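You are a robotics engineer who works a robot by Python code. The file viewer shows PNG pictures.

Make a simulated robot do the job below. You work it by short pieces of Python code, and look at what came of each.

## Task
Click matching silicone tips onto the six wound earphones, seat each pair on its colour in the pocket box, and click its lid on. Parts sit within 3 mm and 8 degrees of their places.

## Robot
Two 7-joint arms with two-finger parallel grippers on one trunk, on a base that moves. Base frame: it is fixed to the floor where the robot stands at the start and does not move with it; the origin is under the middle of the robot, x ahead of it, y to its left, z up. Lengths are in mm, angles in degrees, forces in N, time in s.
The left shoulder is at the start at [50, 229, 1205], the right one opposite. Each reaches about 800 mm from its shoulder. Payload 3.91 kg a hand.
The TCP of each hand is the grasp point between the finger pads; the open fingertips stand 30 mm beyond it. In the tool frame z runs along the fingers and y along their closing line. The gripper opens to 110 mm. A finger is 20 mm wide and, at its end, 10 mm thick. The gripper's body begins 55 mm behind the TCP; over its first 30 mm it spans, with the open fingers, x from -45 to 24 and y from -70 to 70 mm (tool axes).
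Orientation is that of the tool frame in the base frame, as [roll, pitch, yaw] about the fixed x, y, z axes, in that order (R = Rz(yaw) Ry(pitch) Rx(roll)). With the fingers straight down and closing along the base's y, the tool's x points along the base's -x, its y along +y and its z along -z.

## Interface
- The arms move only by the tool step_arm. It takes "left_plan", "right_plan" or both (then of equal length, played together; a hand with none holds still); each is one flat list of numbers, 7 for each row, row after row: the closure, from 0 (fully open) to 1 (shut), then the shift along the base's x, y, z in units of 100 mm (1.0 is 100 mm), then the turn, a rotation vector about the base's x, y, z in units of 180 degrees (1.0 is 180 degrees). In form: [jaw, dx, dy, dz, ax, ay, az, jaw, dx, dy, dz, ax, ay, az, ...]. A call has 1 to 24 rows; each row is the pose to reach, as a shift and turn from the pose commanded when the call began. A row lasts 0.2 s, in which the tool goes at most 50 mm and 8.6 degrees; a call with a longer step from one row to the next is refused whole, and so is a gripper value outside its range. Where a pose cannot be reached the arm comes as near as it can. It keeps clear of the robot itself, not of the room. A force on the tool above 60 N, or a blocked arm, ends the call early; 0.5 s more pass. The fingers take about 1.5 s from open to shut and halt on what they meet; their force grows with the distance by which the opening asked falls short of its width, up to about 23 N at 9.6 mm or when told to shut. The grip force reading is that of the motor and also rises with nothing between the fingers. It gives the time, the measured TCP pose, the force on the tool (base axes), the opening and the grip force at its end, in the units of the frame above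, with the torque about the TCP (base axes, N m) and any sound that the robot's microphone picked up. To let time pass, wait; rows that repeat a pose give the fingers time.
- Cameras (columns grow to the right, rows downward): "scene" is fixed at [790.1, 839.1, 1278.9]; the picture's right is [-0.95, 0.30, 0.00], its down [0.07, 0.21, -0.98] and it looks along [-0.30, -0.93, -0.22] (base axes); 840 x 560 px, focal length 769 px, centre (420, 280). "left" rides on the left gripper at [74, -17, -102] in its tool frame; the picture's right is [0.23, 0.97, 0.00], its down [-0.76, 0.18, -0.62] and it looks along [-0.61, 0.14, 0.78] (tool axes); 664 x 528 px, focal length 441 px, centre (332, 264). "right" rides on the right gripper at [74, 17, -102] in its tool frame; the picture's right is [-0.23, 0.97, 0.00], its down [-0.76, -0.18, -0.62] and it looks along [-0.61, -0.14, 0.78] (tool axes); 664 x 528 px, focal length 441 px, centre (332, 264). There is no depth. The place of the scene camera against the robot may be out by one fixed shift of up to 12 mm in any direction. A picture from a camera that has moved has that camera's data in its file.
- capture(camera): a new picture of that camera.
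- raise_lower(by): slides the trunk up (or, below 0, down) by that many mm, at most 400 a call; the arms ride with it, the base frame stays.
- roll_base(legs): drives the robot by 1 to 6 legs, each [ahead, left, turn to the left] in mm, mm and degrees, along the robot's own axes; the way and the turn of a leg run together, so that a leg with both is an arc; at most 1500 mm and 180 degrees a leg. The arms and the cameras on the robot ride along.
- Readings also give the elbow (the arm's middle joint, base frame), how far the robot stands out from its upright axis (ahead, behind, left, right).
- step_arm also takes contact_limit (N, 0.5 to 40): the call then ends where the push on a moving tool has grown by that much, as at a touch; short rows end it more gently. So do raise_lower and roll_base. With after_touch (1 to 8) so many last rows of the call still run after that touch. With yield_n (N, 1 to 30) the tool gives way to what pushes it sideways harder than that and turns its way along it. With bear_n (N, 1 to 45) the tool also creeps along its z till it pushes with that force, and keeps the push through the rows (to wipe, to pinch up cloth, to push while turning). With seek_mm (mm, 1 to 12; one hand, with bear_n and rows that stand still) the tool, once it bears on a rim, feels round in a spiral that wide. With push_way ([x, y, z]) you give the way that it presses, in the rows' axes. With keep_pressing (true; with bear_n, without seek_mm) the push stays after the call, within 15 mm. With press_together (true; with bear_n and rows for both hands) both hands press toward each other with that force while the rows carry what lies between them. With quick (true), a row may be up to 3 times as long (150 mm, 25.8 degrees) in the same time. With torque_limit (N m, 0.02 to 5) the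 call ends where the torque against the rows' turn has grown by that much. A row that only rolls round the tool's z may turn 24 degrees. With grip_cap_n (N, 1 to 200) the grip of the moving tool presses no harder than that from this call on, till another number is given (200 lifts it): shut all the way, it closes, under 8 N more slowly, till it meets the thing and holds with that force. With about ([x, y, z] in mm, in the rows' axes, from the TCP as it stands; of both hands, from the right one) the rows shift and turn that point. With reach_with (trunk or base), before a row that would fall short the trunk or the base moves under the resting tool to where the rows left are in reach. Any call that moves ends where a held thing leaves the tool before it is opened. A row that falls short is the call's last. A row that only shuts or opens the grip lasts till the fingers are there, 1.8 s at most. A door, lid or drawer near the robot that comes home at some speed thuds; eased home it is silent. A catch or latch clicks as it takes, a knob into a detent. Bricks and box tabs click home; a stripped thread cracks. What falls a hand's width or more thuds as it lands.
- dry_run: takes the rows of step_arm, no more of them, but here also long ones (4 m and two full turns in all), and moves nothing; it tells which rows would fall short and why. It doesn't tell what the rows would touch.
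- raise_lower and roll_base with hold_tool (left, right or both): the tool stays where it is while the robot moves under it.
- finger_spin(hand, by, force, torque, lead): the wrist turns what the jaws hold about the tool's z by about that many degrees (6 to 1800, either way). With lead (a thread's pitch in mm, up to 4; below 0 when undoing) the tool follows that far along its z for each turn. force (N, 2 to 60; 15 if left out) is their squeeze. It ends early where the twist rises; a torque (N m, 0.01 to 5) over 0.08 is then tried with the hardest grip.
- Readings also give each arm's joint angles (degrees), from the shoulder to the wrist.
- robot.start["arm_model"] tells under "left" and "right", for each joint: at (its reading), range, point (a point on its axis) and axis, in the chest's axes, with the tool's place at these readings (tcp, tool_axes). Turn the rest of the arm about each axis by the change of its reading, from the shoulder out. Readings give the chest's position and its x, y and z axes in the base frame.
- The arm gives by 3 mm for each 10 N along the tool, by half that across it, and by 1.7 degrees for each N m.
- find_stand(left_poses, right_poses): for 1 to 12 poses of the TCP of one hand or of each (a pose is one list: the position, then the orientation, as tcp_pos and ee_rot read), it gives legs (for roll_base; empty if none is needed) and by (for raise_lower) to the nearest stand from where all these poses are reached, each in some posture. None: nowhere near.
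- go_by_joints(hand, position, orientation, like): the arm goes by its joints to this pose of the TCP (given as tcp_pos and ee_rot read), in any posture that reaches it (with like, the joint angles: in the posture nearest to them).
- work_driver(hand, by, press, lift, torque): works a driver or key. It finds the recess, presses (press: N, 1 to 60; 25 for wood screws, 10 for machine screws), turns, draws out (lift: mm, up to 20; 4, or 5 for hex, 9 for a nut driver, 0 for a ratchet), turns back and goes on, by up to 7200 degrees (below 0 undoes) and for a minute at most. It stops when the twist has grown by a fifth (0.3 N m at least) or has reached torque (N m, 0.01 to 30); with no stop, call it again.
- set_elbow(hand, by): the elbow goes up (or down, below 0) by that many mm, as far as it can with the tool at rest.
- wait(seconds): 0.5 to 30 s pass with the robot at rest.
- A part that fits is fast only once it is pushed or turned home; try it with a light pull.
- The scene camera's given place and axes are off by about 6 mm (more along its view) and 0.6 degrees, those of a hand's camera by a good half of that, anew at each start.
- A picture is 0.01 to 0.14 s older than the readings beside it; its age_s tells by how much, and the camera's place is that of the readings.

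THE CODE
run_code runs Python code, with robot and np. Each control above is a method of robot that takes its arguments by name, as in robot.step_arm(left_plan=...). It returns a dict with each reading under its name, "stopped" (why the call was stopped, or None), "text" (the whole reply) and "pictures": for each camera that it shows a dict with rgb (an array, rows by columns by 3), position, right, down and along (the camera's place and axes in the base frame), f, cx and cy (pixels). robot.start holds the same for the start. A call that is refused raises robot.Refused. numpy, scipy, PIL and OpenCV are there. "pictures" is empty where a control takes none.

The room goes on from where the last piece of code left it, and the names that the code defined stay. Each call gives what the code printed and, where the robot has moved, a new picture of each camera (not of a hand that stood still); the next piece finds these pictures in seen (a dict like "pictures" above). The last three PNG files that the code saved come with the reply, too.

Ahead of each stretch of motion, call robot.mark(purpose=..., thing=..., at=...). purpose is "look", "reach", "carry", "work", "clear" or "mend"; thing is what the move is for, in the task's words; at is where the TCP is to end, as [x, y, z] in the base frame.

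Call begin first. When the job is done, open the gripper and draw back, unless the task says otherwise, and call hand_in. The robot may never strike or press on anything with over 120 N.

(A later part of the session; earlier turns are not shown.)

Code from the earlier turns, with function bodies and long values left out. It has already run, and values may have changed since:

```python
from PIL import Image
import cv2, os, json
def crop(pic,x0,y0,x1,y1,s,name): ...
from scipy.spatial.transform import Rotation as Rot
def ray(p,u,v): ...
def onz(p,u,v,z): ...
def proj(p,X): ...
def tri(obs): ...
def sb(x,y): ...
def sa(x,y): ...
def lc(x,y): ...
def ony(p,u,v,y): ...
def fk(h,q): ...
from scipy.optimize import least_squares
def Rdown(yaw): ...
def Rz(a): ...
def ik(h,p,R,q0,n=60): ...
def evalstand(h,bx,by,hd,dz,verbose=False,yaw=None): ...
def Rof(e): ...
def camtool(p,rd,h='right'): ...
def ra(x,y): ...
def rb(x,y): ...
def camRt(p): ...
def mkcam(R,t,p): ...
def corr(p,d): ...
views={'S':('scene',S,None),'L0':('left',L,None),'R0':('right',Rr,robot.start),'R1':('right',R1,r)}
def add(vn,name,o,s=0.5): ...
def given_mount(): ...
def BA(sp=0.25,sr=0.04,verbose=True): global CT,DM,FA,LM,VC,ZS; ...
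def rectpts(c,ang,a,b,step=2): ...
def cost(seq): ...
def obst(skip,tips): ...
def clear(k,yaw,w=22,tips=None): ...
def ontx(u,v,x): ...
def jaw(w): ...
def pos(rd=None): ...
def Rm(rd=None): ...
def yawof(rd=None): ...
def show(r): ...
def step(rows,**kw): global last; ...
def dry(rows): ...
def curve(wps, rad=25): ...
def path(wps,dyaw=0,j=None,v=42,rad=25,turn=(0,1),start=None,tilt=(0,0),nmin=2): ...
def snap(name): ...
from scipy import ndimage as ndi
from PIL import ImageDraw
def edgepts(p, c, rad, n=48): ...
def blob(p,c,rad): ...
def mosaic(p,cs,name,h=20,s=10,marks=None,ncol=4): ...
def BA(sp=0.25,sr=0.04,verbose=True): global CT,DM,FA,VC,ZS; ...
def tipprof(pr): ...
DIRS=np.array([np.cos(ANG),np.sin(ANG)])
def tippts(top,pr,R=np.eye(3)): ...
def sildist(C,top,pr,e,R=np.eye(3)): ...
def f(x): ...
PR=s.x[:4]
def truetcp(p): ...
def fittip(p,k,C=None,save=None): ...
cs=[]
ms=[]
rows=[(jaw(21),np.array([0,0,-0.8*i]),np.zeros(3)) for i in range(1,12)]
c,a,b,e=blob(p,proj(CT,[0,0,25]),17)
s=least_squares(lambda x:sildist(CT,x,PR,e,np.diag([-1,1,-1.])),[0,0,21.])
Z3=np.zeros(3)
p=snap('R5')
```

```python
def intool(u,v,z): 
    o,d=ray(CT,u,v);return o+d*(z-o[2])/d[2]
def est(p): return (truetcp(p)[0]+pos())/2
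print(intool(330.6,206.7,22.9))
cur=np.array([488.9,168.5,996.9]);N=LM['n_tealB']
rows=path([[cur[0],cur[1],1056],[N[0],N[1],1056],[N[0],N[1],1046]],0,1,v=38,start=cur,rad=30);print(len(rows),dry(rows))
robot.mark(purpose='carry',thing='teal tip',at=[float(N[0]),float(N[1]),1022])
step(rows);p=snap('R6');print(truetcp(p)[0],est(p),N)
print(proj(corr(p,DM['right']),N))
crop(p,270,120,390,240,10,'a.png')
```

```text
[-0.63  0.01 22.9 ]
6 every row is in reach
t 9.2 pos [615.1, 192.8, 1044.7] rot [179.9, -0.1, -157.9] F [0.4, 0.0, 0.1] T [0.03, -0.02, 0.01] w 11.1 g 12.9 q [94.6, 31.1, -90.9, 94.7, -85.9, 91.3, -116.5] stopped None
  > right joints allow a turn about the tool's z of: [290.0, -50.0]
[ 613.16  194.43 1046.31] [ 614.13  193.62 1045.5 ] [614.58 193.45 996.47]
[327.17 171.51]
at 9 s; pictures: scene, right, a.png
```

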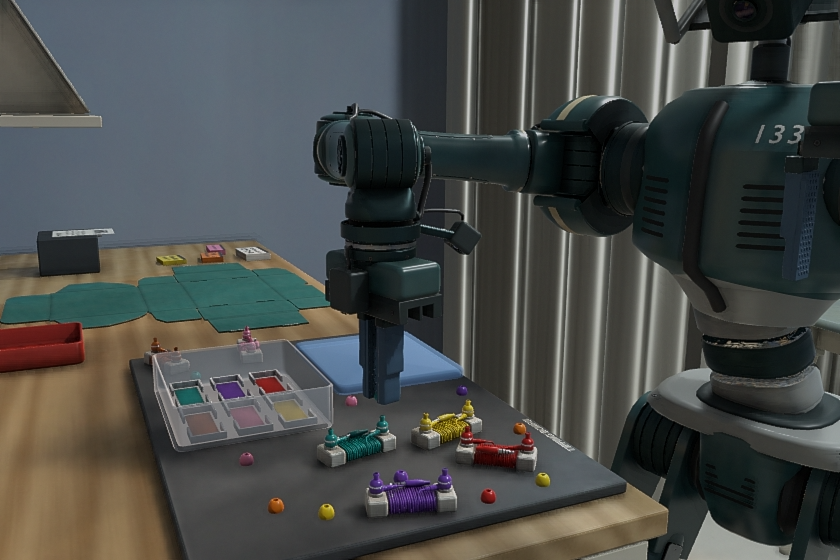

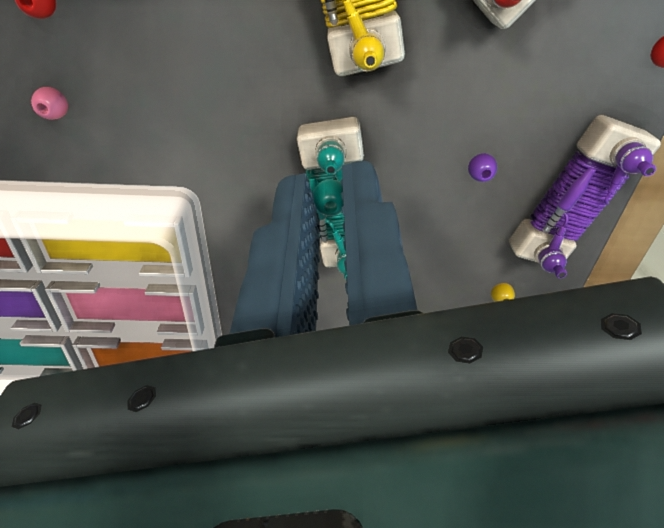

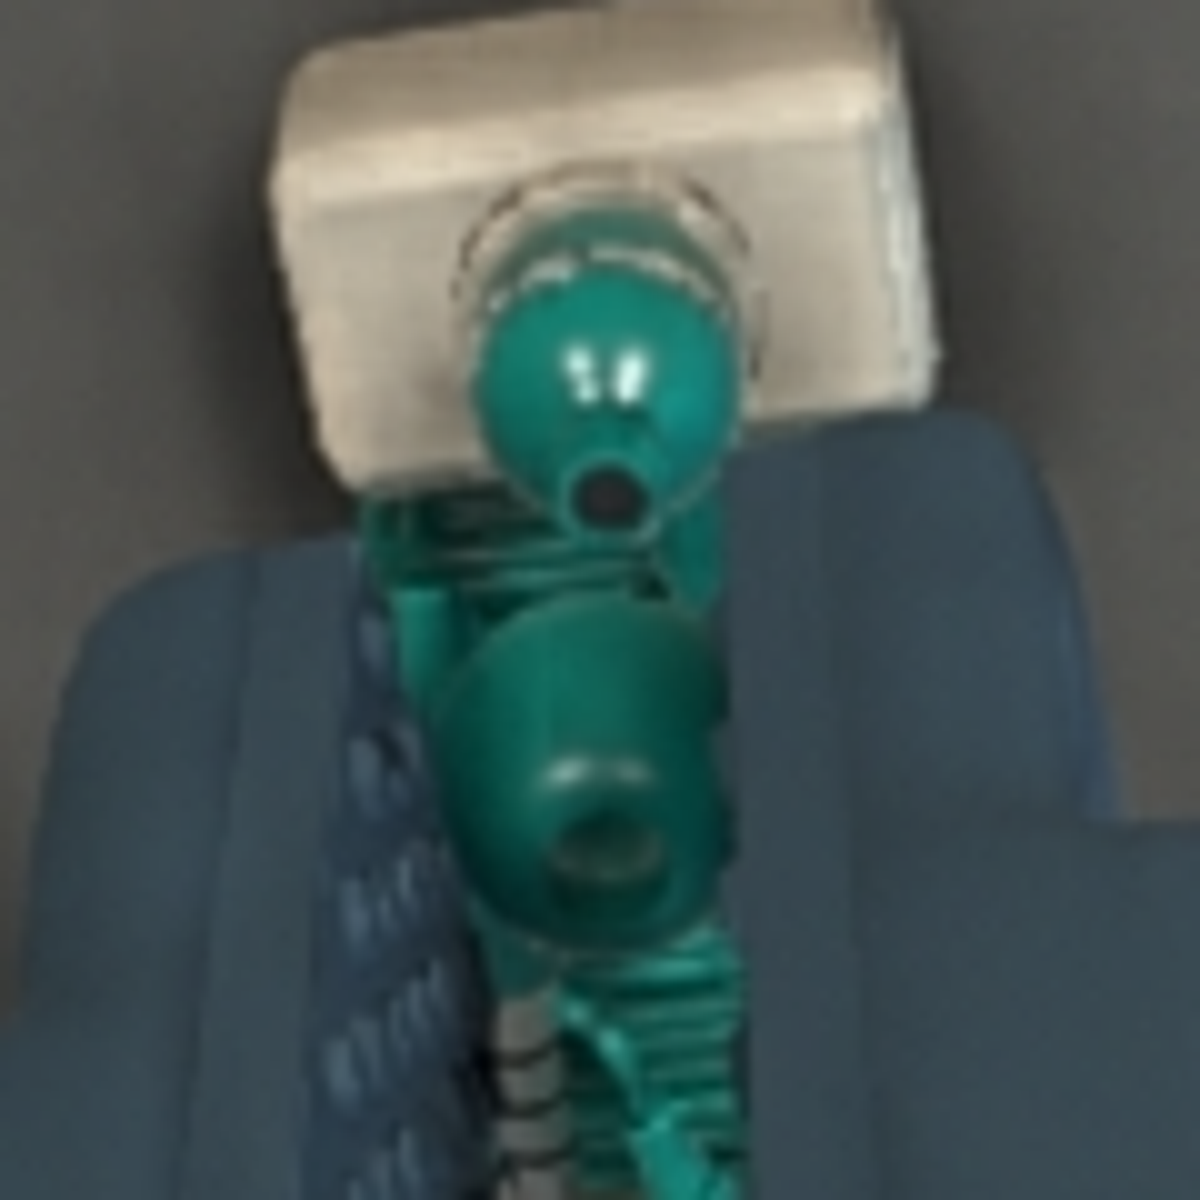

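```python
def darkspot(p,c,r0=3.3,search=4):
    # centre of the grey nozzle mouth inside a coloured ring
    im=p['rgb'].astype(float);ch=np.linalg.norm(im-im.mean(2,keepdims=True),axis=2)+0.3*im.mean(2)
    best=None
    for dx in np.arange(-search,search+.01,.2):
        for dy in np.arange(-search,search+.01,.2):
            q=np.array(c)+[dx,dy]
            s=lambda r:ndi.map_coordinates(ch,[q[1]-.5+0.9*r*DIRS[1,::2],q[0]-.5+r*DIRS[0,::2]],order=1)
            v=np.sqrt(np.abs(s(r0*1.35))).mean()-np.sqrt((s(r0*.7)**2+s(r0*.3)**2)/2).mean()**.5
            if best is None or v>best[0]:best=(v,q)
    return best[1]
C=corr(p,DM['right']);cs=[];ms=[];found={}
for k in ('tealB','yelA','purA','purB'):
    c0=proj(C,LM['n_'+k]);dist=(LM['n_'+k]-C['position'])@C['along'];c=darkspot(p,c0,1.45*441/dist,5);print(k,c0,c);cs.append(c);ms.append(c);found['n_'+k]=c
for k in ('pink1','pur2'):
    top,uv,e,rms=fittip(p,k);print(k,top,top[:2]-LM['c_'+k][:2],uv,rms);cs.append(e.mean(0));ms.append(np.vstack([e,uv]));found['h_'+k]=uv
mosaic(p,cs,'a.png',h=20,s=10,marks=ms,ncol=3)
```

```text
tealB [327.17 171.51] [330.97 169.91]
yelA [365.06  64.92] [370.06  60.72]
purA [554.97 275.02] [553.17 275.22]
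purB [641.7  170.74] [639.9  175.54]
pink1 [616.17  78.43 974.06] [-0.62  0.74] [ 42.37 108.27] 0.7317783290920773
pur2 [615.87 264.55 974.06] [-1.13  1.9 ] [486.49 173.74] 0.1359532113014212
at 9 s; pictures: a.png
```

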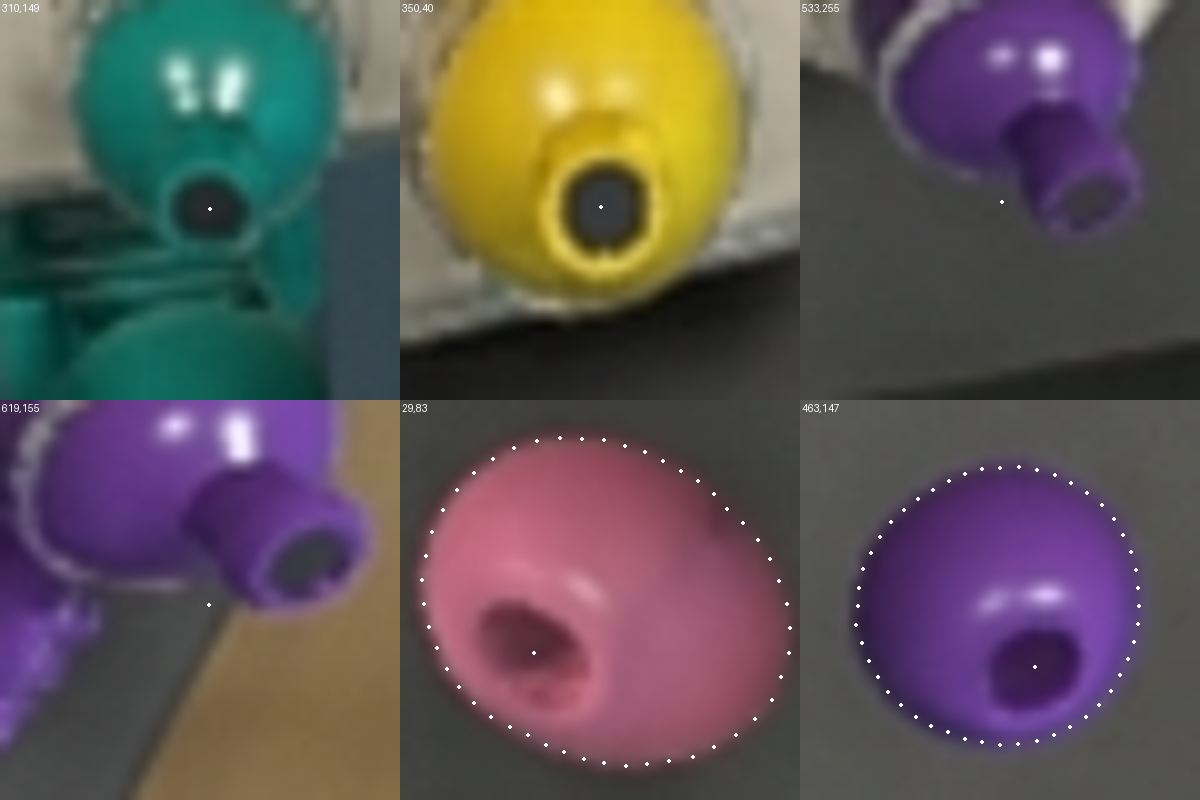

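```python
for k,uv in dict(n_purA=(561.3,275.1),n_purB=(650.0,171.0),n_yelA=(370.4,60.7),n_tealB=(330.95,169.85),h_pink1=(42.4,108.6),h_pur2=(486.5,173.9)).items(): add('R6',k,(0,*uv),.3)
BA(sp=0.6,sr=0.08)
def tcpof(C):
    Rc,tc_=camRt(C);Rt,tt=camRt(CT);R=Rc@Rt.T;return tc_-R@tt,R
for v in ('R2','R3','R6'): print(v,tcpof(VC[v])[0],views[v][2]['right_tcp_pos'])
t,R=tcpof(VC['R6']);print(R.T@(LM['n_tealB']-t),intool(330.95,169.85,1045.8-ZS['n']),intool(330.8,206.5,996.9-ZS['h']))
print(given_mount()[1])
for c_ in ('yel','red','teal','pur'): print(c_,np.linalg.norm(LM['n_'+c_+'A']-LM['n_'+c_+'B']))
```

```text
cost 30.4 DM [-0.34  2.36 -3.34 -0.12  0.12  0.11] Z {'c': 968.85, 'n': 996.63, 'h': 974.11} FA 9.65 CT [  74.78   17.8  -104.51]
rms {'S': 0.36, 'L0': 0.42, 'R0': 0.72, 'R1': 0.49, 'R2': 0.49, 'R3': 0.15, 'R6': 0.24} fing [ 0.03 -0.19 -0.54 -0.02  0.22  0.25  0.2   0.29  0.4  -0.31 -0.5   0.24]
viewcorr [[ 0.36 -0.47  0.17  0.01  0.04 -0.08]
 [-0.38 -0.09 -0.49  0.01 -0.04  0.01]
 [-0.92 -0.06  1.19  0.   -0.08  0.  ]]
R2 [ 491.76  168.97 1041.36] [491.3, 169.4, 1041.3]
R3 [488.92 168.32 999.36] [488.5, 167.9, 1000.1]
R6 [ 614.79  193.17 1044.79] [615.1, 192.8, 1044.7]
[ 0.13  0.32 48.16] [-0.34  0.2  49.17] [-0.5   0.11 22.79]
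[[  74.47   17.03  -99.1 ]
 [  73.42   17.33 -100.17]
 [  73.98   17.02 -100.97]
 [  73.52   18.59  -99.34]
 [  75.39   18.34 -101.07]
 [  75.44   18.43 -100.94]
 [  75.1    19.81 -101.43]]
yel 53.74731234013277
red 53.9749579883206
teal 53.6241605008165
pur 54.309937390099705
at 9 s; pictures: none, as the robot has not moved
```

```python
d=R@np.array([0.4,0.15,0]);d[2]=0
robot.mark(purpose='work',thing='teal tip onto teal earphone',at=[614.6,193.0,1022])
step([(1,d+[0,0,z],Z3) for z in (-6,-12,-15)])
p=snap('R7');print(truetcp(p)[0]);crop(p,270,140,390,260,6,'a.png')
step([(1,np.array([0,0,-0.8*i]),Z3) for i in range(1,13)],contact_limit=5)
p=snap('R8');print(truetcp(p)[0]);crop(p,270,140,390,260,6,'b.png')
```

```text
t 10.0 pos [613.4, 193.2, 1030.4] rot [-180.0, -0.1, -157.9] F [0.0, -0.3, -0.3] T [0.02, 0.0, 0.01] w 11.1 g 13.9 q [94.6, 31.1, -93.0, 95.0, -86.1, 89.1, -116.3] stopped None
  > right joints allow a turn about the tool's z of: [290.0, -50.0]
[ 615.96  193.45 1031.53]
t 13.2 pos [615.2, 193.2, 1022.4] rot [179.9, 0.0, -158.0] F [-0.6, 0.3, 0.7] T [0.01, 0.02, -0.02] w 11.1 g 13.3 q [93.8, 31.1, -93.4, 95.1, -86.9, 88.3, -116.2] stopped stopped in row 12 (right hand): the force on the tool changed by as much as was asked; the commanded pose now lies on the row's line, as far along as the tool got
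  > right joints allow a turn about the tool's z of: [290.0, -50.0]
  > heard: snap
  > stopped in row 12 (right hand): the force on the tool changed by as much as was asked; the commanded pose now lies on the row's line, as far along as the tool got
[ 613.78  192.52 1021.59]
at 13 s; pictures: scene, right, a.png, b.png
```

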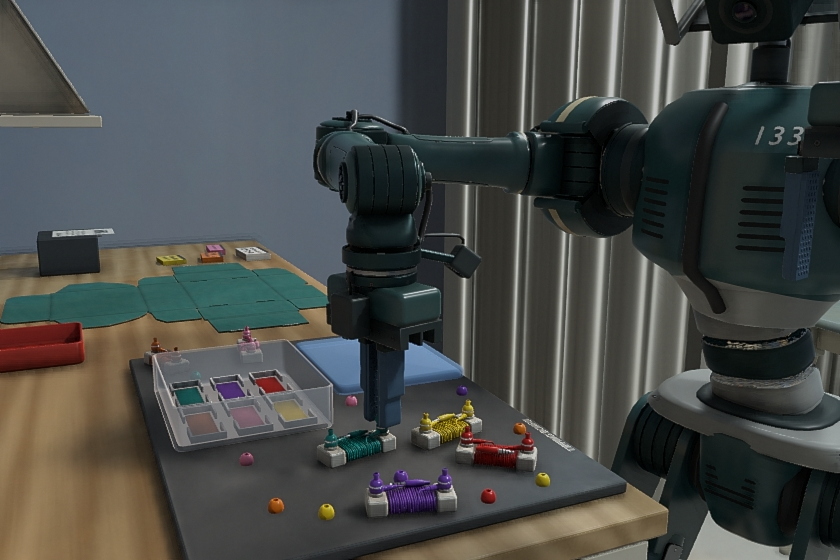

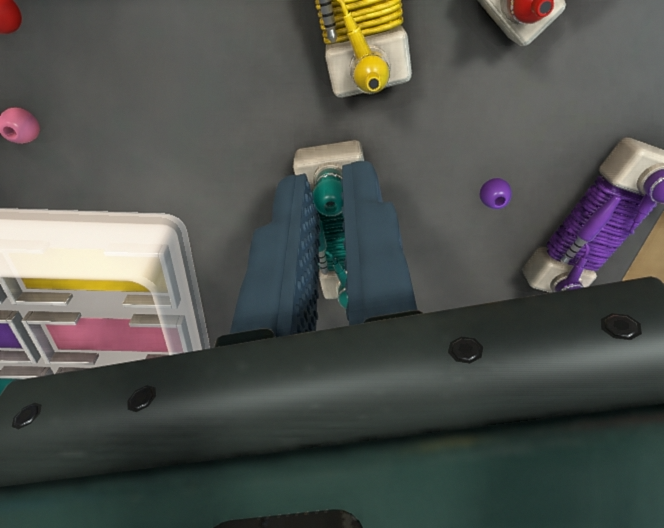

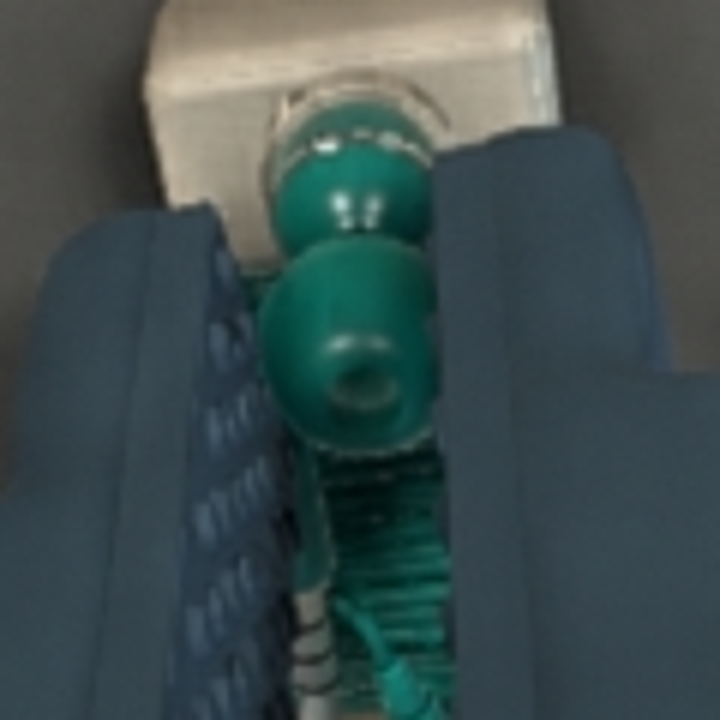

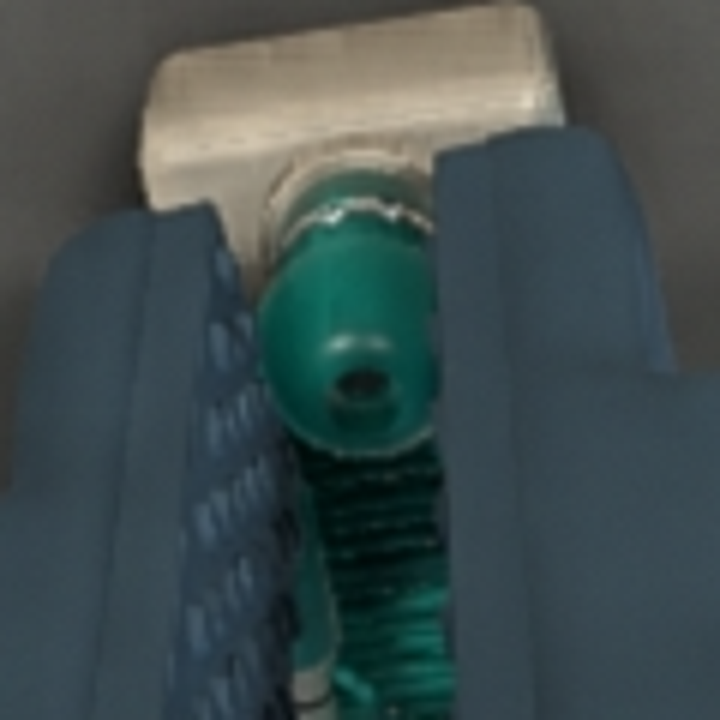

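```python
step([(1,np.array([0,0,z]),Z3) for z in (1.2,2.5)])
p9=snap('R9');print(truetcp(p9)[0]);crop(p9,270,130,390,260,6,'a.png');crop(p,270,130,390,260,6,'b.png')
sc=robot.capture(camera='scene')['pictures']['scene'];crop(sc,305,395,415,475,9,'c.png')
```

```text
t 13.8 pos [613.9, 193.3, 1025.0] rot [179.9, -0.1, -157.9] F [-0.4, -0.5, -0.1] T [-0.01, 0.02, 0.0] w 11.1 g 13.1 q [93.9, 31.1, -93.3, 95.1, -86.7, 88.5, -116.3] stopped None
  > right joints allow a turn about the tool's z of: [290.0, -50.0]
[ 614.38  192.93 1024.69]
at 14 s; pictures: scene, a.png, b.png, c.png
```

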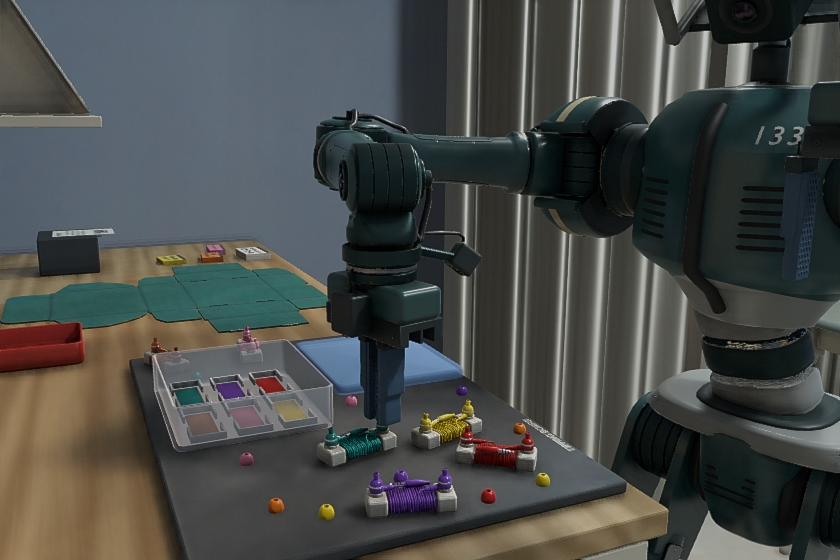

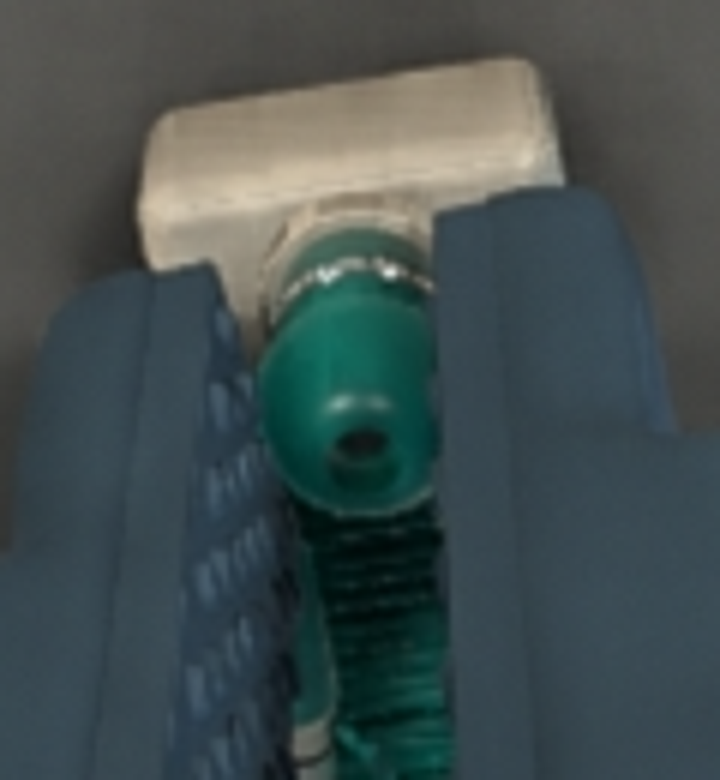

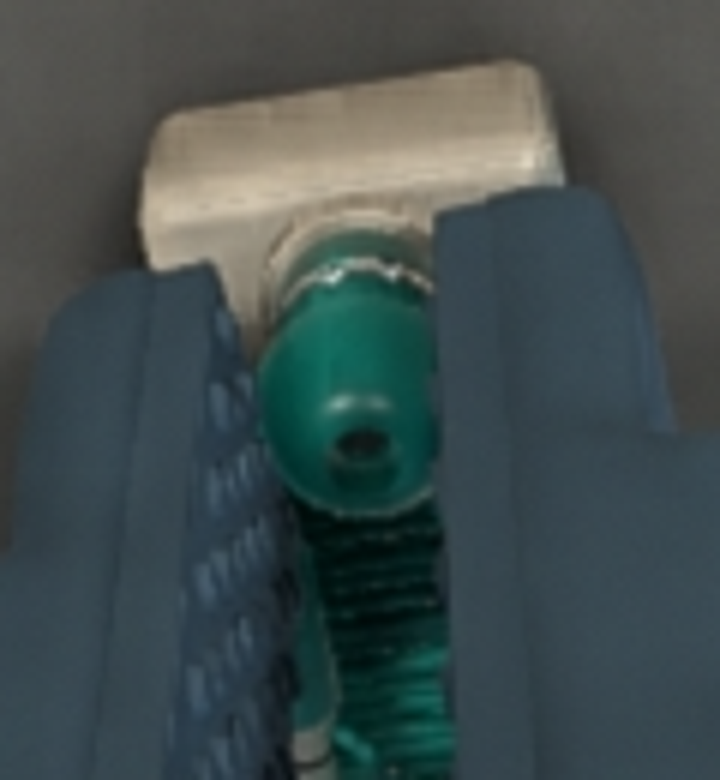

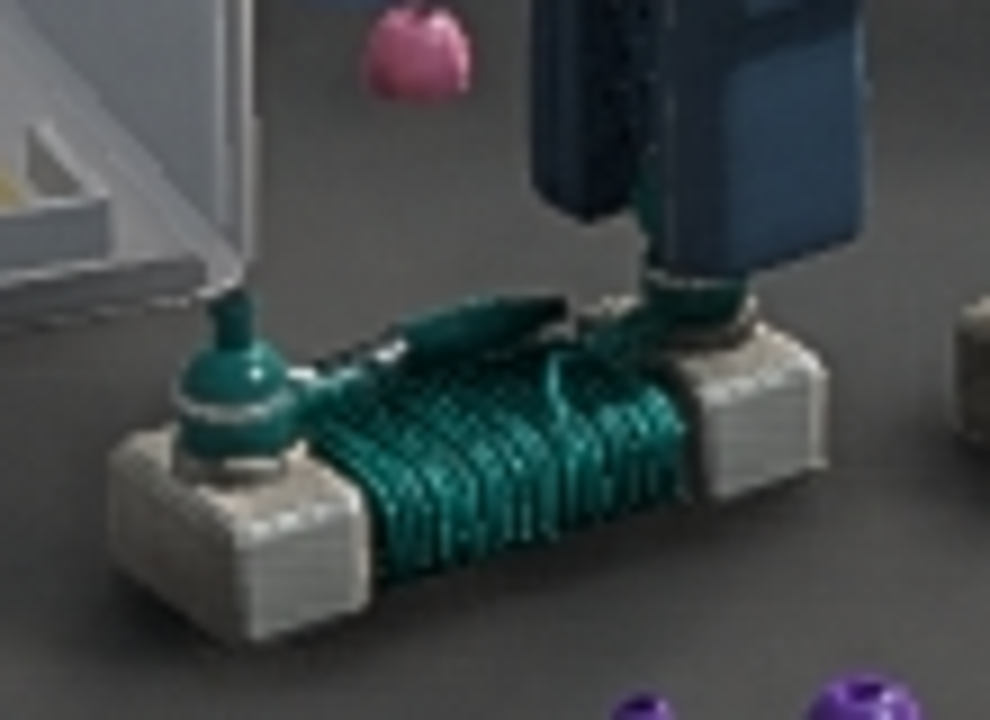

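```python
cur=np.array([614.5,193.1,1024.7]);Pv=np.ones(3)*0.1;yawc=22.05;nview=10
def mv(rows,name=None,**kw):
    global cur,Pv,yawc,p,nview
    r=step(rows,**kw);nview+=1;p=snap('R%d'%nview)
    sh=np.array(rows[-1][1]);moved=max(np.linalg.norm(x[1]) for x in rows)>0.3
    cur=cur+sh;Pv=Pv+(0.1+0.002*np.linalg.norm(sh))**2
    yawc+=Rot.from_rotvec(rows[-1][2],degrees=True).as_euler('xyz',degrees=True)[2]
    if r['stopped']: Pv=Pv+100*(sh/np.linalg.norm(sh))**2+0.05
    if moved:
        z=0.6*pos()+0.4*truetcp(p)[0];K=Pv/(Pv+0.2);inn=z-cur;cur=cur+K*inn;Pv=Pv*(1-K);print('  cur',cur,'innov',inn,'yaw',round(yawc,1))
    return r
def camnow():
    R=Rdown(yawc);Rt,tt=camRt(CT);return mkcam(R@Rt,cur+R@tt,p)
ZB=965.7;ZG=996.9;SC={}
def scaled(s): return np.array(PR)*s
def seetip(k):
    C=camnow();X=LM['c_'+k].copy();X[2]=ZS['c'];c0=proj(C,X);dist=(X-C['position'])@C['along']
    c,a,b,e=blob(p,c0,6.0*441/dist)
    s=least_squares(lambda x:sildist(C,np.r_[x[:2],ZB-PR[0]*x[2]],scaled(x[2]),e),np.r_[onz(C,*c,ZS['c'])[:2],1],loss='soft_l1',f_scale=.3)
    top=np.r_[s.x[:2],ZB-PR[0]*s.x[2]];SC[k]=s.x[2]
    print(k,'at',top,'moved',top[:2]-LM['c_'+k][:2],'scale',round(s.x[2],3),'rms',round(np.sqrt((s.fun**2).mean()),2));LM['c_'+k][:2]=top[:2]
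    im=Image.fromarray(p['rgb']).crop((230,60,430,260)).resize((800,800),Image.BICUBIC);d=ImageDraw.Draw(im)
    for m in np.vstack([e,proj(C,top)]):
        x,y=(m-[230,60])*4;d.ellipse((x-1,y-1,x+1,y+1),fill='white')
    im.save('a.png');return top
def reach_tip(k,yaw,w=22,down=2.4,zt=1056,zh=1044,label=None):
    T=LM['c_'+k];j=jaw(w);d0=np.array([0,0,-down])
    robot.mark(purpose='clear',thing='tipped earphone',at=[float(cur[0]),float(cur[1]),float(cur[2]-down)])
    mv(([(1,d0,Z3)] if down else [])+[(j,d0,Z3)])
    robot.mark(purpose='reach',thing=label or k[:-1]+' tip',at=[float(T[0]),float(T[1]),ZG])
    rows=path([[cur[0],cur[1],zt],[T[0],T[1],zt],[T[0],T[1],zh]],yaw-yawc,j,v=44,start=cur,rad=22,turn=(0.08,1))
    tx=dry(rows);print(len(rows),tx)
    if 'every row' not in tx: raise Exception('reach')
    mv(rows);return seetip(k)
top=reach_tip('pink2',-25,label='pink tip')
```

```text
t 14.6 pos [613.2, 194.3, 1022.4] rot [179.9, -0.1, -157.9] F [-0.1, -0.6, 0.0] T [-0.05, 0.01, 0.02] w 21.9 g 0.0 q [93.7, 31.2, -93.4, 95.2, -86.9, 88.3, -116.2] stopped None
  > right joints allow a turn about the tool's z of: [290.0, -50.0]
  cur [ 614.12  193.33 1022.38] innov [-1.06  0.66  0.24] yaw 22.0
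8 every row is in reach
t 16.7 pos [738.3, 188.9, 1044.7] rot [-179.9, -0.2, 155.2] F [-0.5, -0.3, -0.3] T [-0.01, 0.02, 0.0] w 21.9 g 0.0 q [94.6, 23.4, -92.9, 61.9, -85.6, 91.2, -94.6] stopped None
  > right joints allow a turn about the tool's z of: [270.0, -70.0]
  cur [ 737.95  189.42 1044.22] innov [ 0.42 -1.    0.44] yaw -25.0
pink2 at [737.97 189.7  974.34] moved [ 0.22 -0.2 ] scale 1.033 rms 0.26
at 17 s; pictures: scene, right, a.png
```

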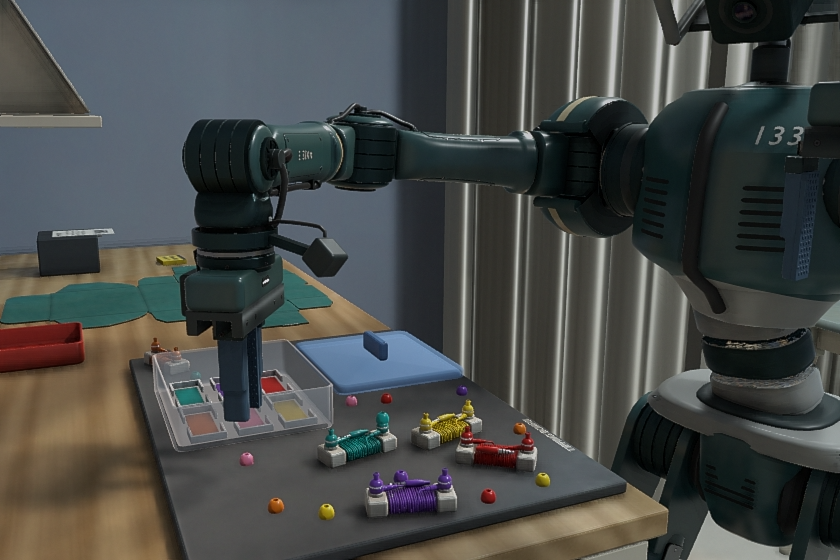

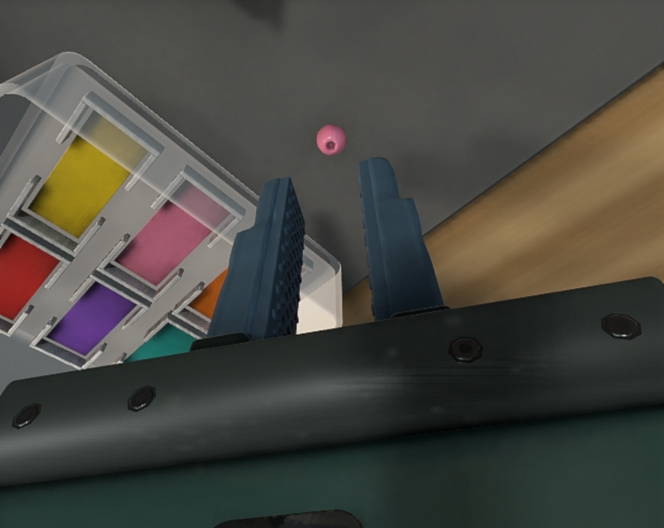

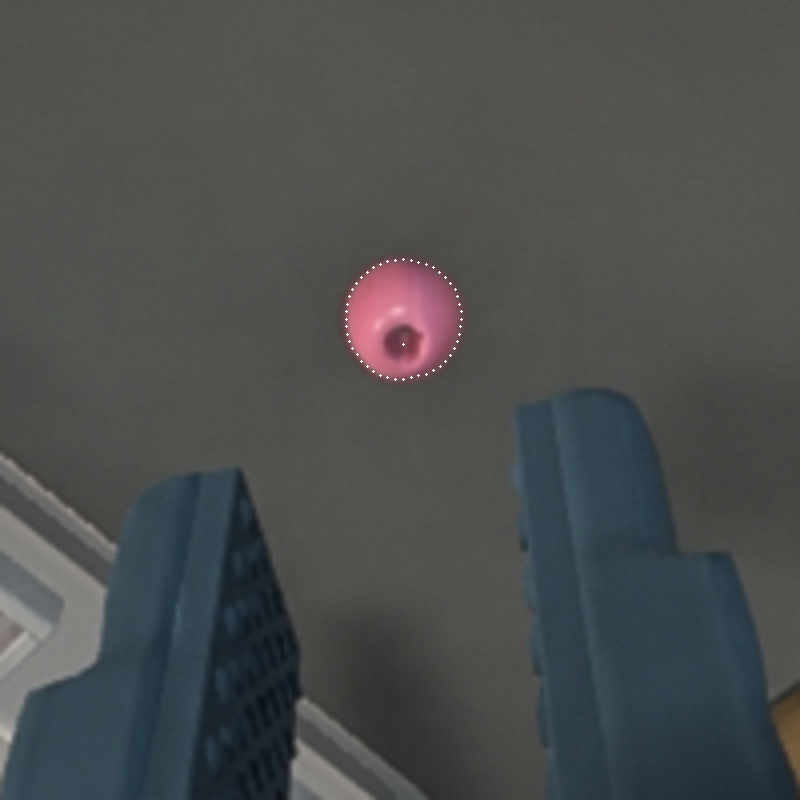

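```python
def grasp_tip(k,w=22,zg=None):
    global ZT
    T=LM['c_'+k];zg=zg or ZG
    d=np.array([T[0],T[1],zg])-cur
    rows=[(jaw(w),d*[1,1,0.35],Z3),(jaw(w),d*[1,1,0.75],Z3),(jaw(w),d*[1,1,0.94],Z3),(jaw(w),d,Z3),(1,d,Z3)]
    r=mv(rows,grip_cap_n=14)
    ZT=cur[2]-(ZB-PR[0]*SC[k]);print('  tip top in tool z',round(ZT,2))
    crop(p,290,165,370,245,8,'b.png')
    if not 9.5<r['right_gripper_width']<13 or r['stopped']: raise Exception('grasp')
def carry_tip(n,yaw,zt=1058,zh=1046,label='tip'):
    N=LM['n_'+n]
    robot.mark(purpose='carry',thing=label,at=[float(N[0]),float(N[1]),1022])
    rows=path([[cur[0],cur[1],zt],[N[0],N[1],zt],[N[0],N[1],zh]],yaw-yawc,1,v=44,start=cur,rad=22,turn=(0.15,1))
    tx=dry(rows);print(len(rows),tx)
    if 'every row' not in tx: raise Exception('reach')
    mv(rows);return seenoz(n)
def seenoz(n,search=6):
    C=camnow();c0=proj(C,np.r_[LM['n_'+n][:2],ZS['n']]);c=darkspot(p,c0,3.7,search);print('  nozzle predicted',c0,'found',c)
    im=Image.fromarray(p['rgb']).crop((280,130,380,230)).resize((1000,1000),Image.BICUBIC);d=ImageDraw.Draw(im)
    for m in (c,proj(CT,[0,0,ZT])):
        x,y=(m-[280,130])*10;d.ellipse((x-2,y-2,x+2,y+2),fill='white')
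    im.save('a.png');return c
grasp_tip('pink2');c=carry_tip('pinkB',-70,zt=1062,label='pink tip')
```

```text
t 18.4 pos [738.3, 189.7, 997.1] rot [-180.0, -0.1, 155.3] F [0.3, 0.3, 0.9] T [-0.01, -0.05, 0.02] w 11.3 g 12.1 q [90.3, 23.3, -94.1, 61.9, -87.7, 86.6, -94.5] stopped None
  > right joints allow a turn about the tool's z of: [270.0, -70.0]
  cur [738.12 189.65 996.96] innov [ 0.39 -0.13  0.15] yaw -25.0
  tip top in tool z 22.62
10 every row is in reach
t 20.9 pos [707.0, -100.5, 1046.8] rot [179.9, 0.0, 110.0] F [1.4, 0.0, 0.7] T [0.04, 0.01, -0.02] w 11.3 g 12.2 q [100.0, 71.3, -96.3, 94.0, -86.6, 92.9, -65.3] stopped None
  > right joints allow a turn about the tool's z of: [230.0, -100.0]
  cur [ 706.77 -100.62 1046.62] innov [-0.31 -0.17  0.84] yaw -70.0
  nozzle predicted [330.88 167.95] found [329.88 173.55]
at 21 s; pictures: scene, right, b.png, a.png
```

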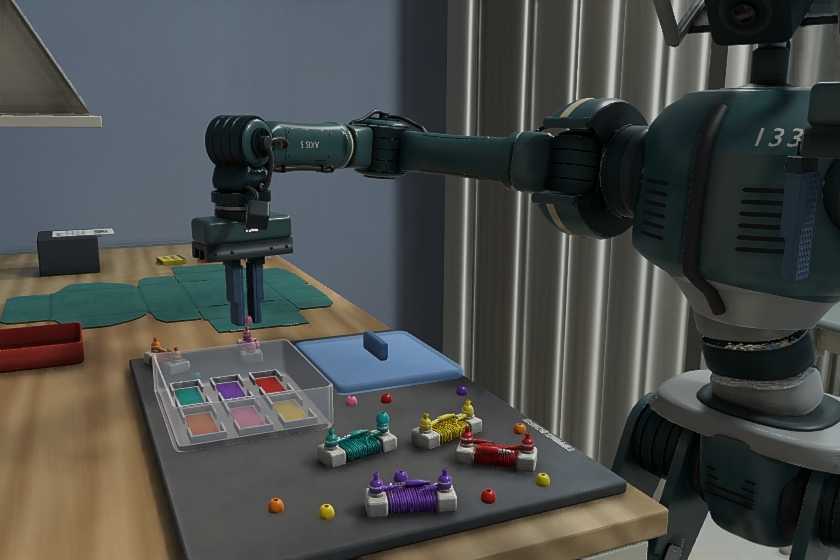

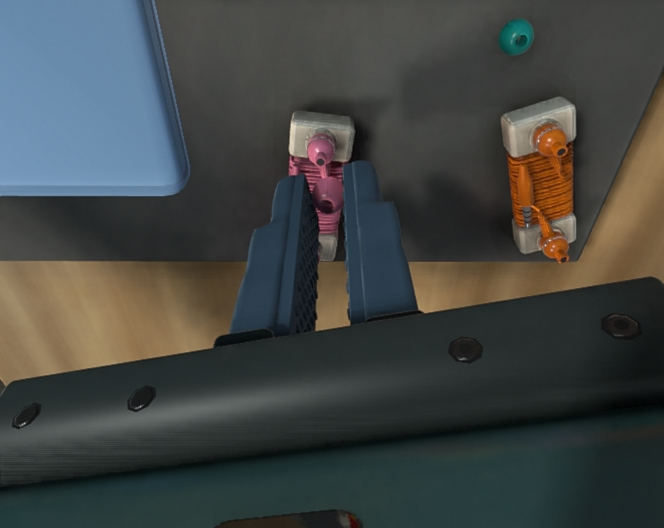

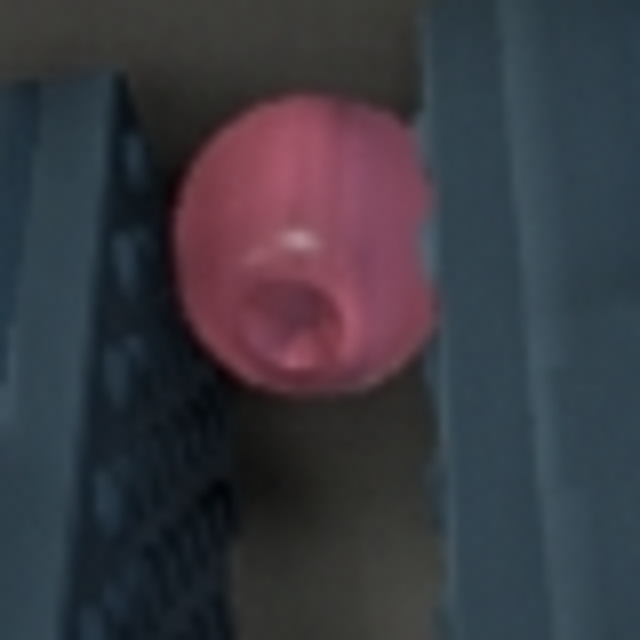

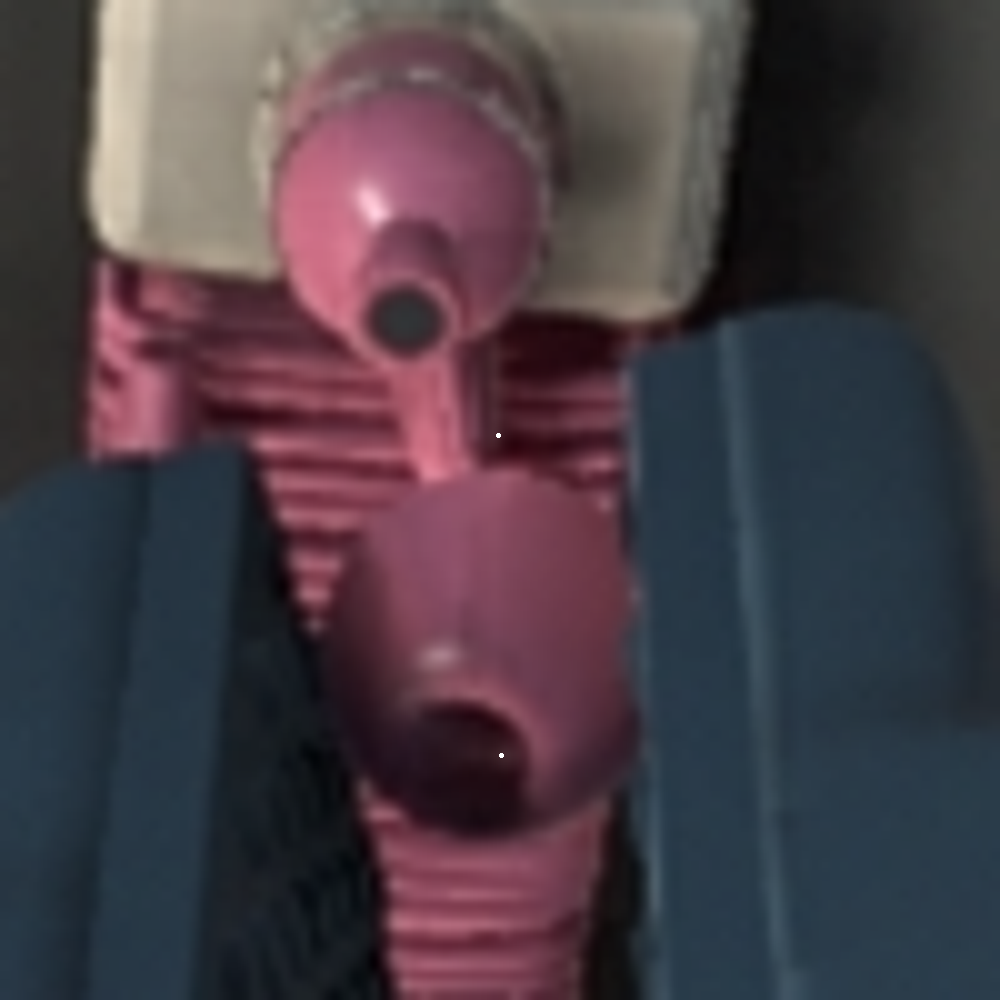

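```python
pg=views['R%d'%(nview-1)][1]
def fitheld(pg,hole,sc,ztop,save='b.png'):
    c=proj(CT,[0,0,ztop+5.2]);e=edgepts(pg,c,18,72)
    e=e[(e[:,0]<340.0)]
    F=np.diag([-1,1,-1.]);pr=scaled(sc)
    def un(x):
        R=Rot.from_rotvec(np.radians([x[2],x[3],0])).as_matrix()@F
        return np.array([x[0],x[1],ztop+6.2])+R@[0,0,6.2],R
    def f(x):
        top,R=un(x);return np.r_[sildist(CT,top,pr,e,R),4*(proj(CT,top)-hole)]
    s=least_squares(f,[0,0,0,0.],loss='soft_l1',f_scale=.4);top,R=un(s.x)
    print('  held: centre',s.x[:2],'tilt',s.x[2:],'rms',np.sqrt(np.median(s.fun**2)))
    im=Image.fromarray(pg['rgb']).crop((300,172,360,232)).resize((720,720),Image.BICUBIC);d=ImageDraw.Draw(im)
    hull=cv2.convexHull(proj(CT,tippts(top,pr,R)).astype(np.float32))[:,0]
    ring=proj(CT,top+(np.c_[DIRS.T[::3]*1.9,np.zeros(16)])@R.T)
    for ms,col in ((e,'white'),(hull,'yellow'),(ring,'cyan')):
        for m in ms:
            x,y=(m-[300,172])*12;d.ellipse((x-1.5,y-1.5,x+1.5,y+1.5),fill=col)
    im.save(save);return top,R
top,Rt_=fitheld(pg,(326.7,205.6),SC['pink2'],ZT)
top1,Rt1=fitheld(views['R5'][1],(330.6,206.6),1.0,22.8,'c.png')
crop(views['R%d'%(nview-2)][1],310,120,350,160,18,'a.png')
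```

```text
held: centre [ 0.34 -0.27] tilt [-7.94  1.13] rms 0.1287864645032073
  held: centre [-0.61  0.08] tilt [-0.35 -0.57] rms 0.32060246729213304
at 21 s; pictures: b.png, c.png, a.png
```

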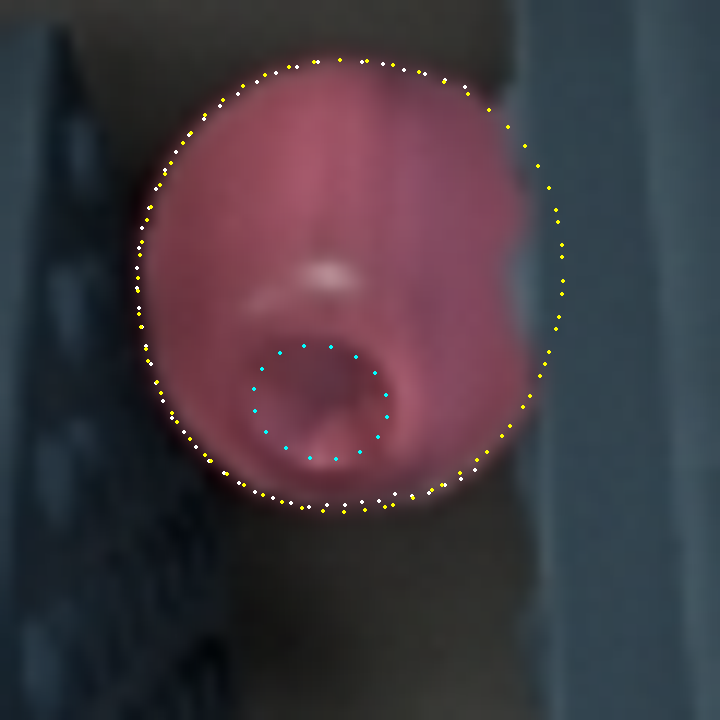

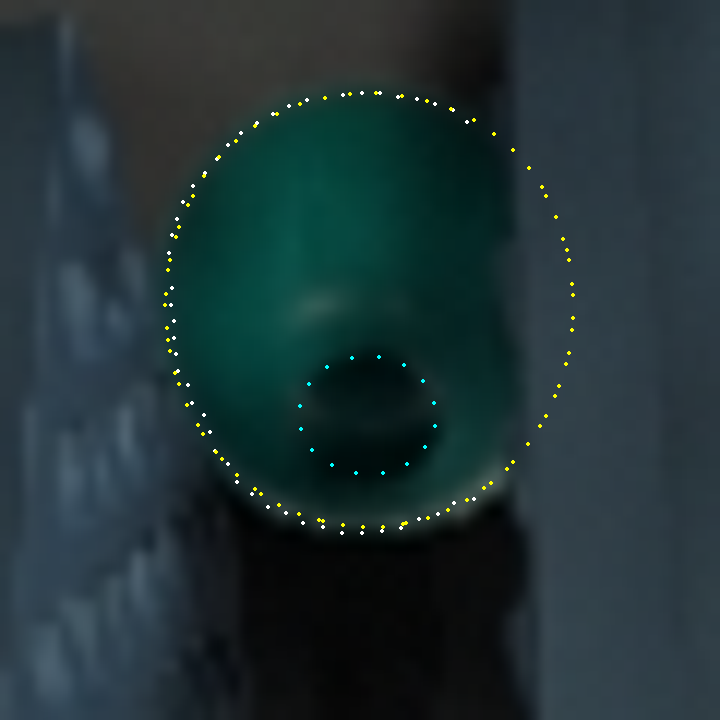

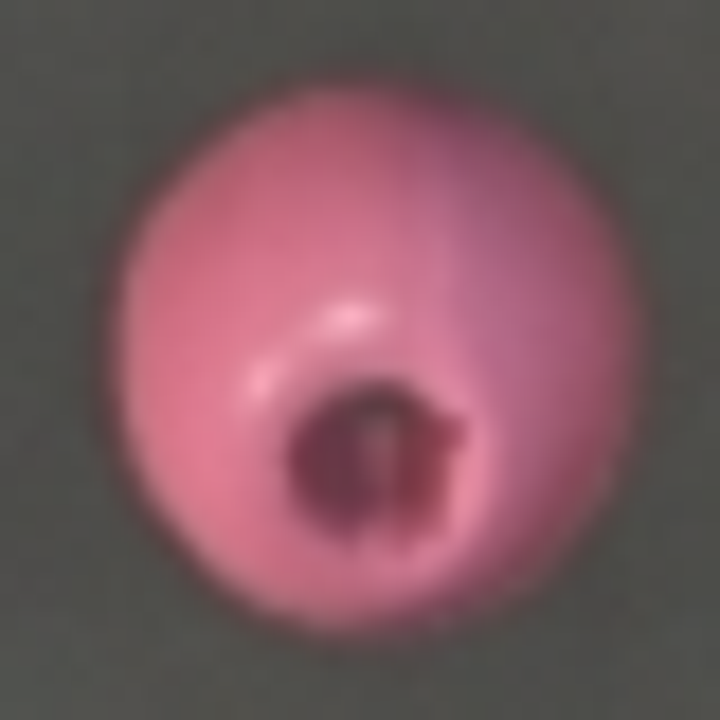

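```python
Rcmd=Rdown(yawc)
def mv(rows,name=None,**kw):
    global cur,Pv,yawc,p,nview,Rcmd
    r=step(rows,**kw);nview+=1;p=snap('R%d'%nview)
    sh=np.array(rows[-1][1]);moved=max(np.linalg.norm(x[1]) for x in rows)>0.3
    cur=cur+sh;Pv=Pv+(0.1+0.002*np.linalg.norm(sh))**2
    Rcmd=Rot.from_rotvec(rows[-1][2],degrees=True).as_matrix()@Rcmd;yawc=float(np.degrees(np.arctan2(-Rcmd[1,0],-Rcmd[0,0])))
    if r['stopped']: Pv=Pv+100*(sh/np.linalg.norm(sh))**2+0.05
    if moved:
        z=0.6*pos()+0.4*truetcp(p)[0];K=Pv/(Pv+0.2);inn=z-cur;cur=cur+K*inn;Pv=Pv*(1-K)
        print('  cur',cur,'innov',inn,'yaw',round(yawc,1),'roterr',Rot.from_matrix(Rm()@Rcmd.T).as_rotvec(degrees=True))
    POSE['R%d'%nview]=(cur.copy(),Rcmd.copy())
    return r
POSE={}
def camnow():
    Rt,tt=camRt(CT);return mkcam(Rcmd@Rt,cur+Rcmd@tt,p)
def pathR(wps,Rg,j,v=44,rad=22,turn=(0,1),nmin=2):
    rv=Rot.from_matrix(Rg@Rcmd.T).as_rotvec(degrees=True);ang=np.linalg.norm(rv)
    rows=path(wps,ang,j,v=v,rad=rad,turn=turn,start=cur,nmin=nmin)
    return [(j,q,rv*(np.linalg.norm(a)/ang if ang>1e-6 else 0)) for j,q,a in rows]
def press_tip(n,uv,top,Rtip,label='tip',lim=7):
    global ppre
    N=onz(camnow(),*uv,ZS['n']);print('  nozzle',N,'was',LM['n_'+n]);LM['n_'+n]=N
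    ax=Rcmd@Rtip[:,2];rv=np.cross(ax,[0,0,1]);ang=np.degrees(np.arcsin(np.linalg.norm(rv)))
    if ang>2.5: rv=rv/np.linalg.norm(rv)*ang; mid=top
    else: rv=Z3; mid=top-Rtip[:,2]*6
    Rn=Rot.from_rotvec(rv,degrees=True).as_matrix()@Rcmd
    seat=np.r_[N[:2]-(Rn@mid)[:2],N[2]+2.7-(Rn@top)[2]];d=seat-cur;print('  seat',seat,'shift',d,'lean',round(ang,1))
    robot.mark(purpose='work',thing=label,at=[float(x) for x in seat])
    h=-d[2]
    mv([(1,np.r_[d[:2]*.6,-(h-9)*.35],rv*.6),(1,np.r_[d[:2],-(h-9)*.8],rv),(1,np.r_[d[:2],-(h-9)],rv)])
    crop(p,280,130,380,250,5,'b.png')
    r=mv([(1,np.array([0,0,-z]),Z3) for z in (2,4,5.5,7,8.2,9.2,10.2,11.1,12)],contact_limit=lim)
    ppre=p;print('  above seat by',round(cur[2]-seat[2],2));return 'snap' in r['text'] or 'click' in r['text']
def pull():
    mv([(1,np.array([0,0,2.2]),Z3)])
    a=np.hstack([ppre['rgb'][130:250,280:380],p['rgb'][130:250,280:380]]);Image.fromarray(a).resize((1200,720),Image.BICUBIC).save('c.png')
ok=press_tip('pinkB',(320.6,162.1),top,Rt_,'pink tip onto pink earphone');print(ok)
if ok: pull()
```

```text
nozzle [702.85 -98.57 996.63] was [ 707.  -100.5  993.8]
  seat [ 706.76  -96.91 1021.64] shift [ -0.01   3.72 -24.98] lean 8.0
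t 21.9 pos [706.3, -96.8, 1031.8] rot [-172.1, 1.1, 110.0] F [-0.1, 0.2, -0.7] T [-0.02, 0.02, 0.0] w 11.3 g 11.9 q [97.9, 66.3, -97.7, 88.1, -84.7, 97.4, -66.1] stopped None
  > right joints allow a turn about the tool's z of: [240.0, -100.0]
  cur [ 706.43  -96.99 1031.11] innov [-0.74 -0.19  1.06] yaw -69.9 roterr [ 0.04 -0.03 -0.08]
t 23.9 pos [706.6, -98.4, 1021.5] rot [-172.1, 1.2, 110.0] F [-0.4, -0.3, 5.5] T [-0.05, 0.03, 0.0] w 11.2 g 12.3 q [96.8, 66.3, -97.9, 88.1, -85.1, 96.1, -66.2] stopped None
  > right joints allow a turn about the tool's z of: [230.0, -100.0]
  > heard: snap
  cur [ 706.45  -97.21 1020.  ] innov [ 0.06 -0.64  2.57] yaw -69.9 roterr [-0.06 -0.07 -0.08]
  above seat by -1.63
True
t 24.4 pos [706.5, -98.4, 1021.5] rot [-172.1, 1.1, 110.1] F [0.4, -0.6, 2.6] T [0.0, 0.0, 0.0] w 11.3 g 12.4 q [96.9, 66.3, -97.9, 88.1, -85.1, 96.2, -66.2] stopped None
  > right joints allow a turn about the tool's z of: [230.0, -100.0]
  cur [ 706.44  -97.34 1022.06] innov [-0.02 -0.43 -0.51] yaw -69.9 roterr [ 0.04 -0.03  0.02]
at 25 s; pictures: scene, right, b.png, c.png
```

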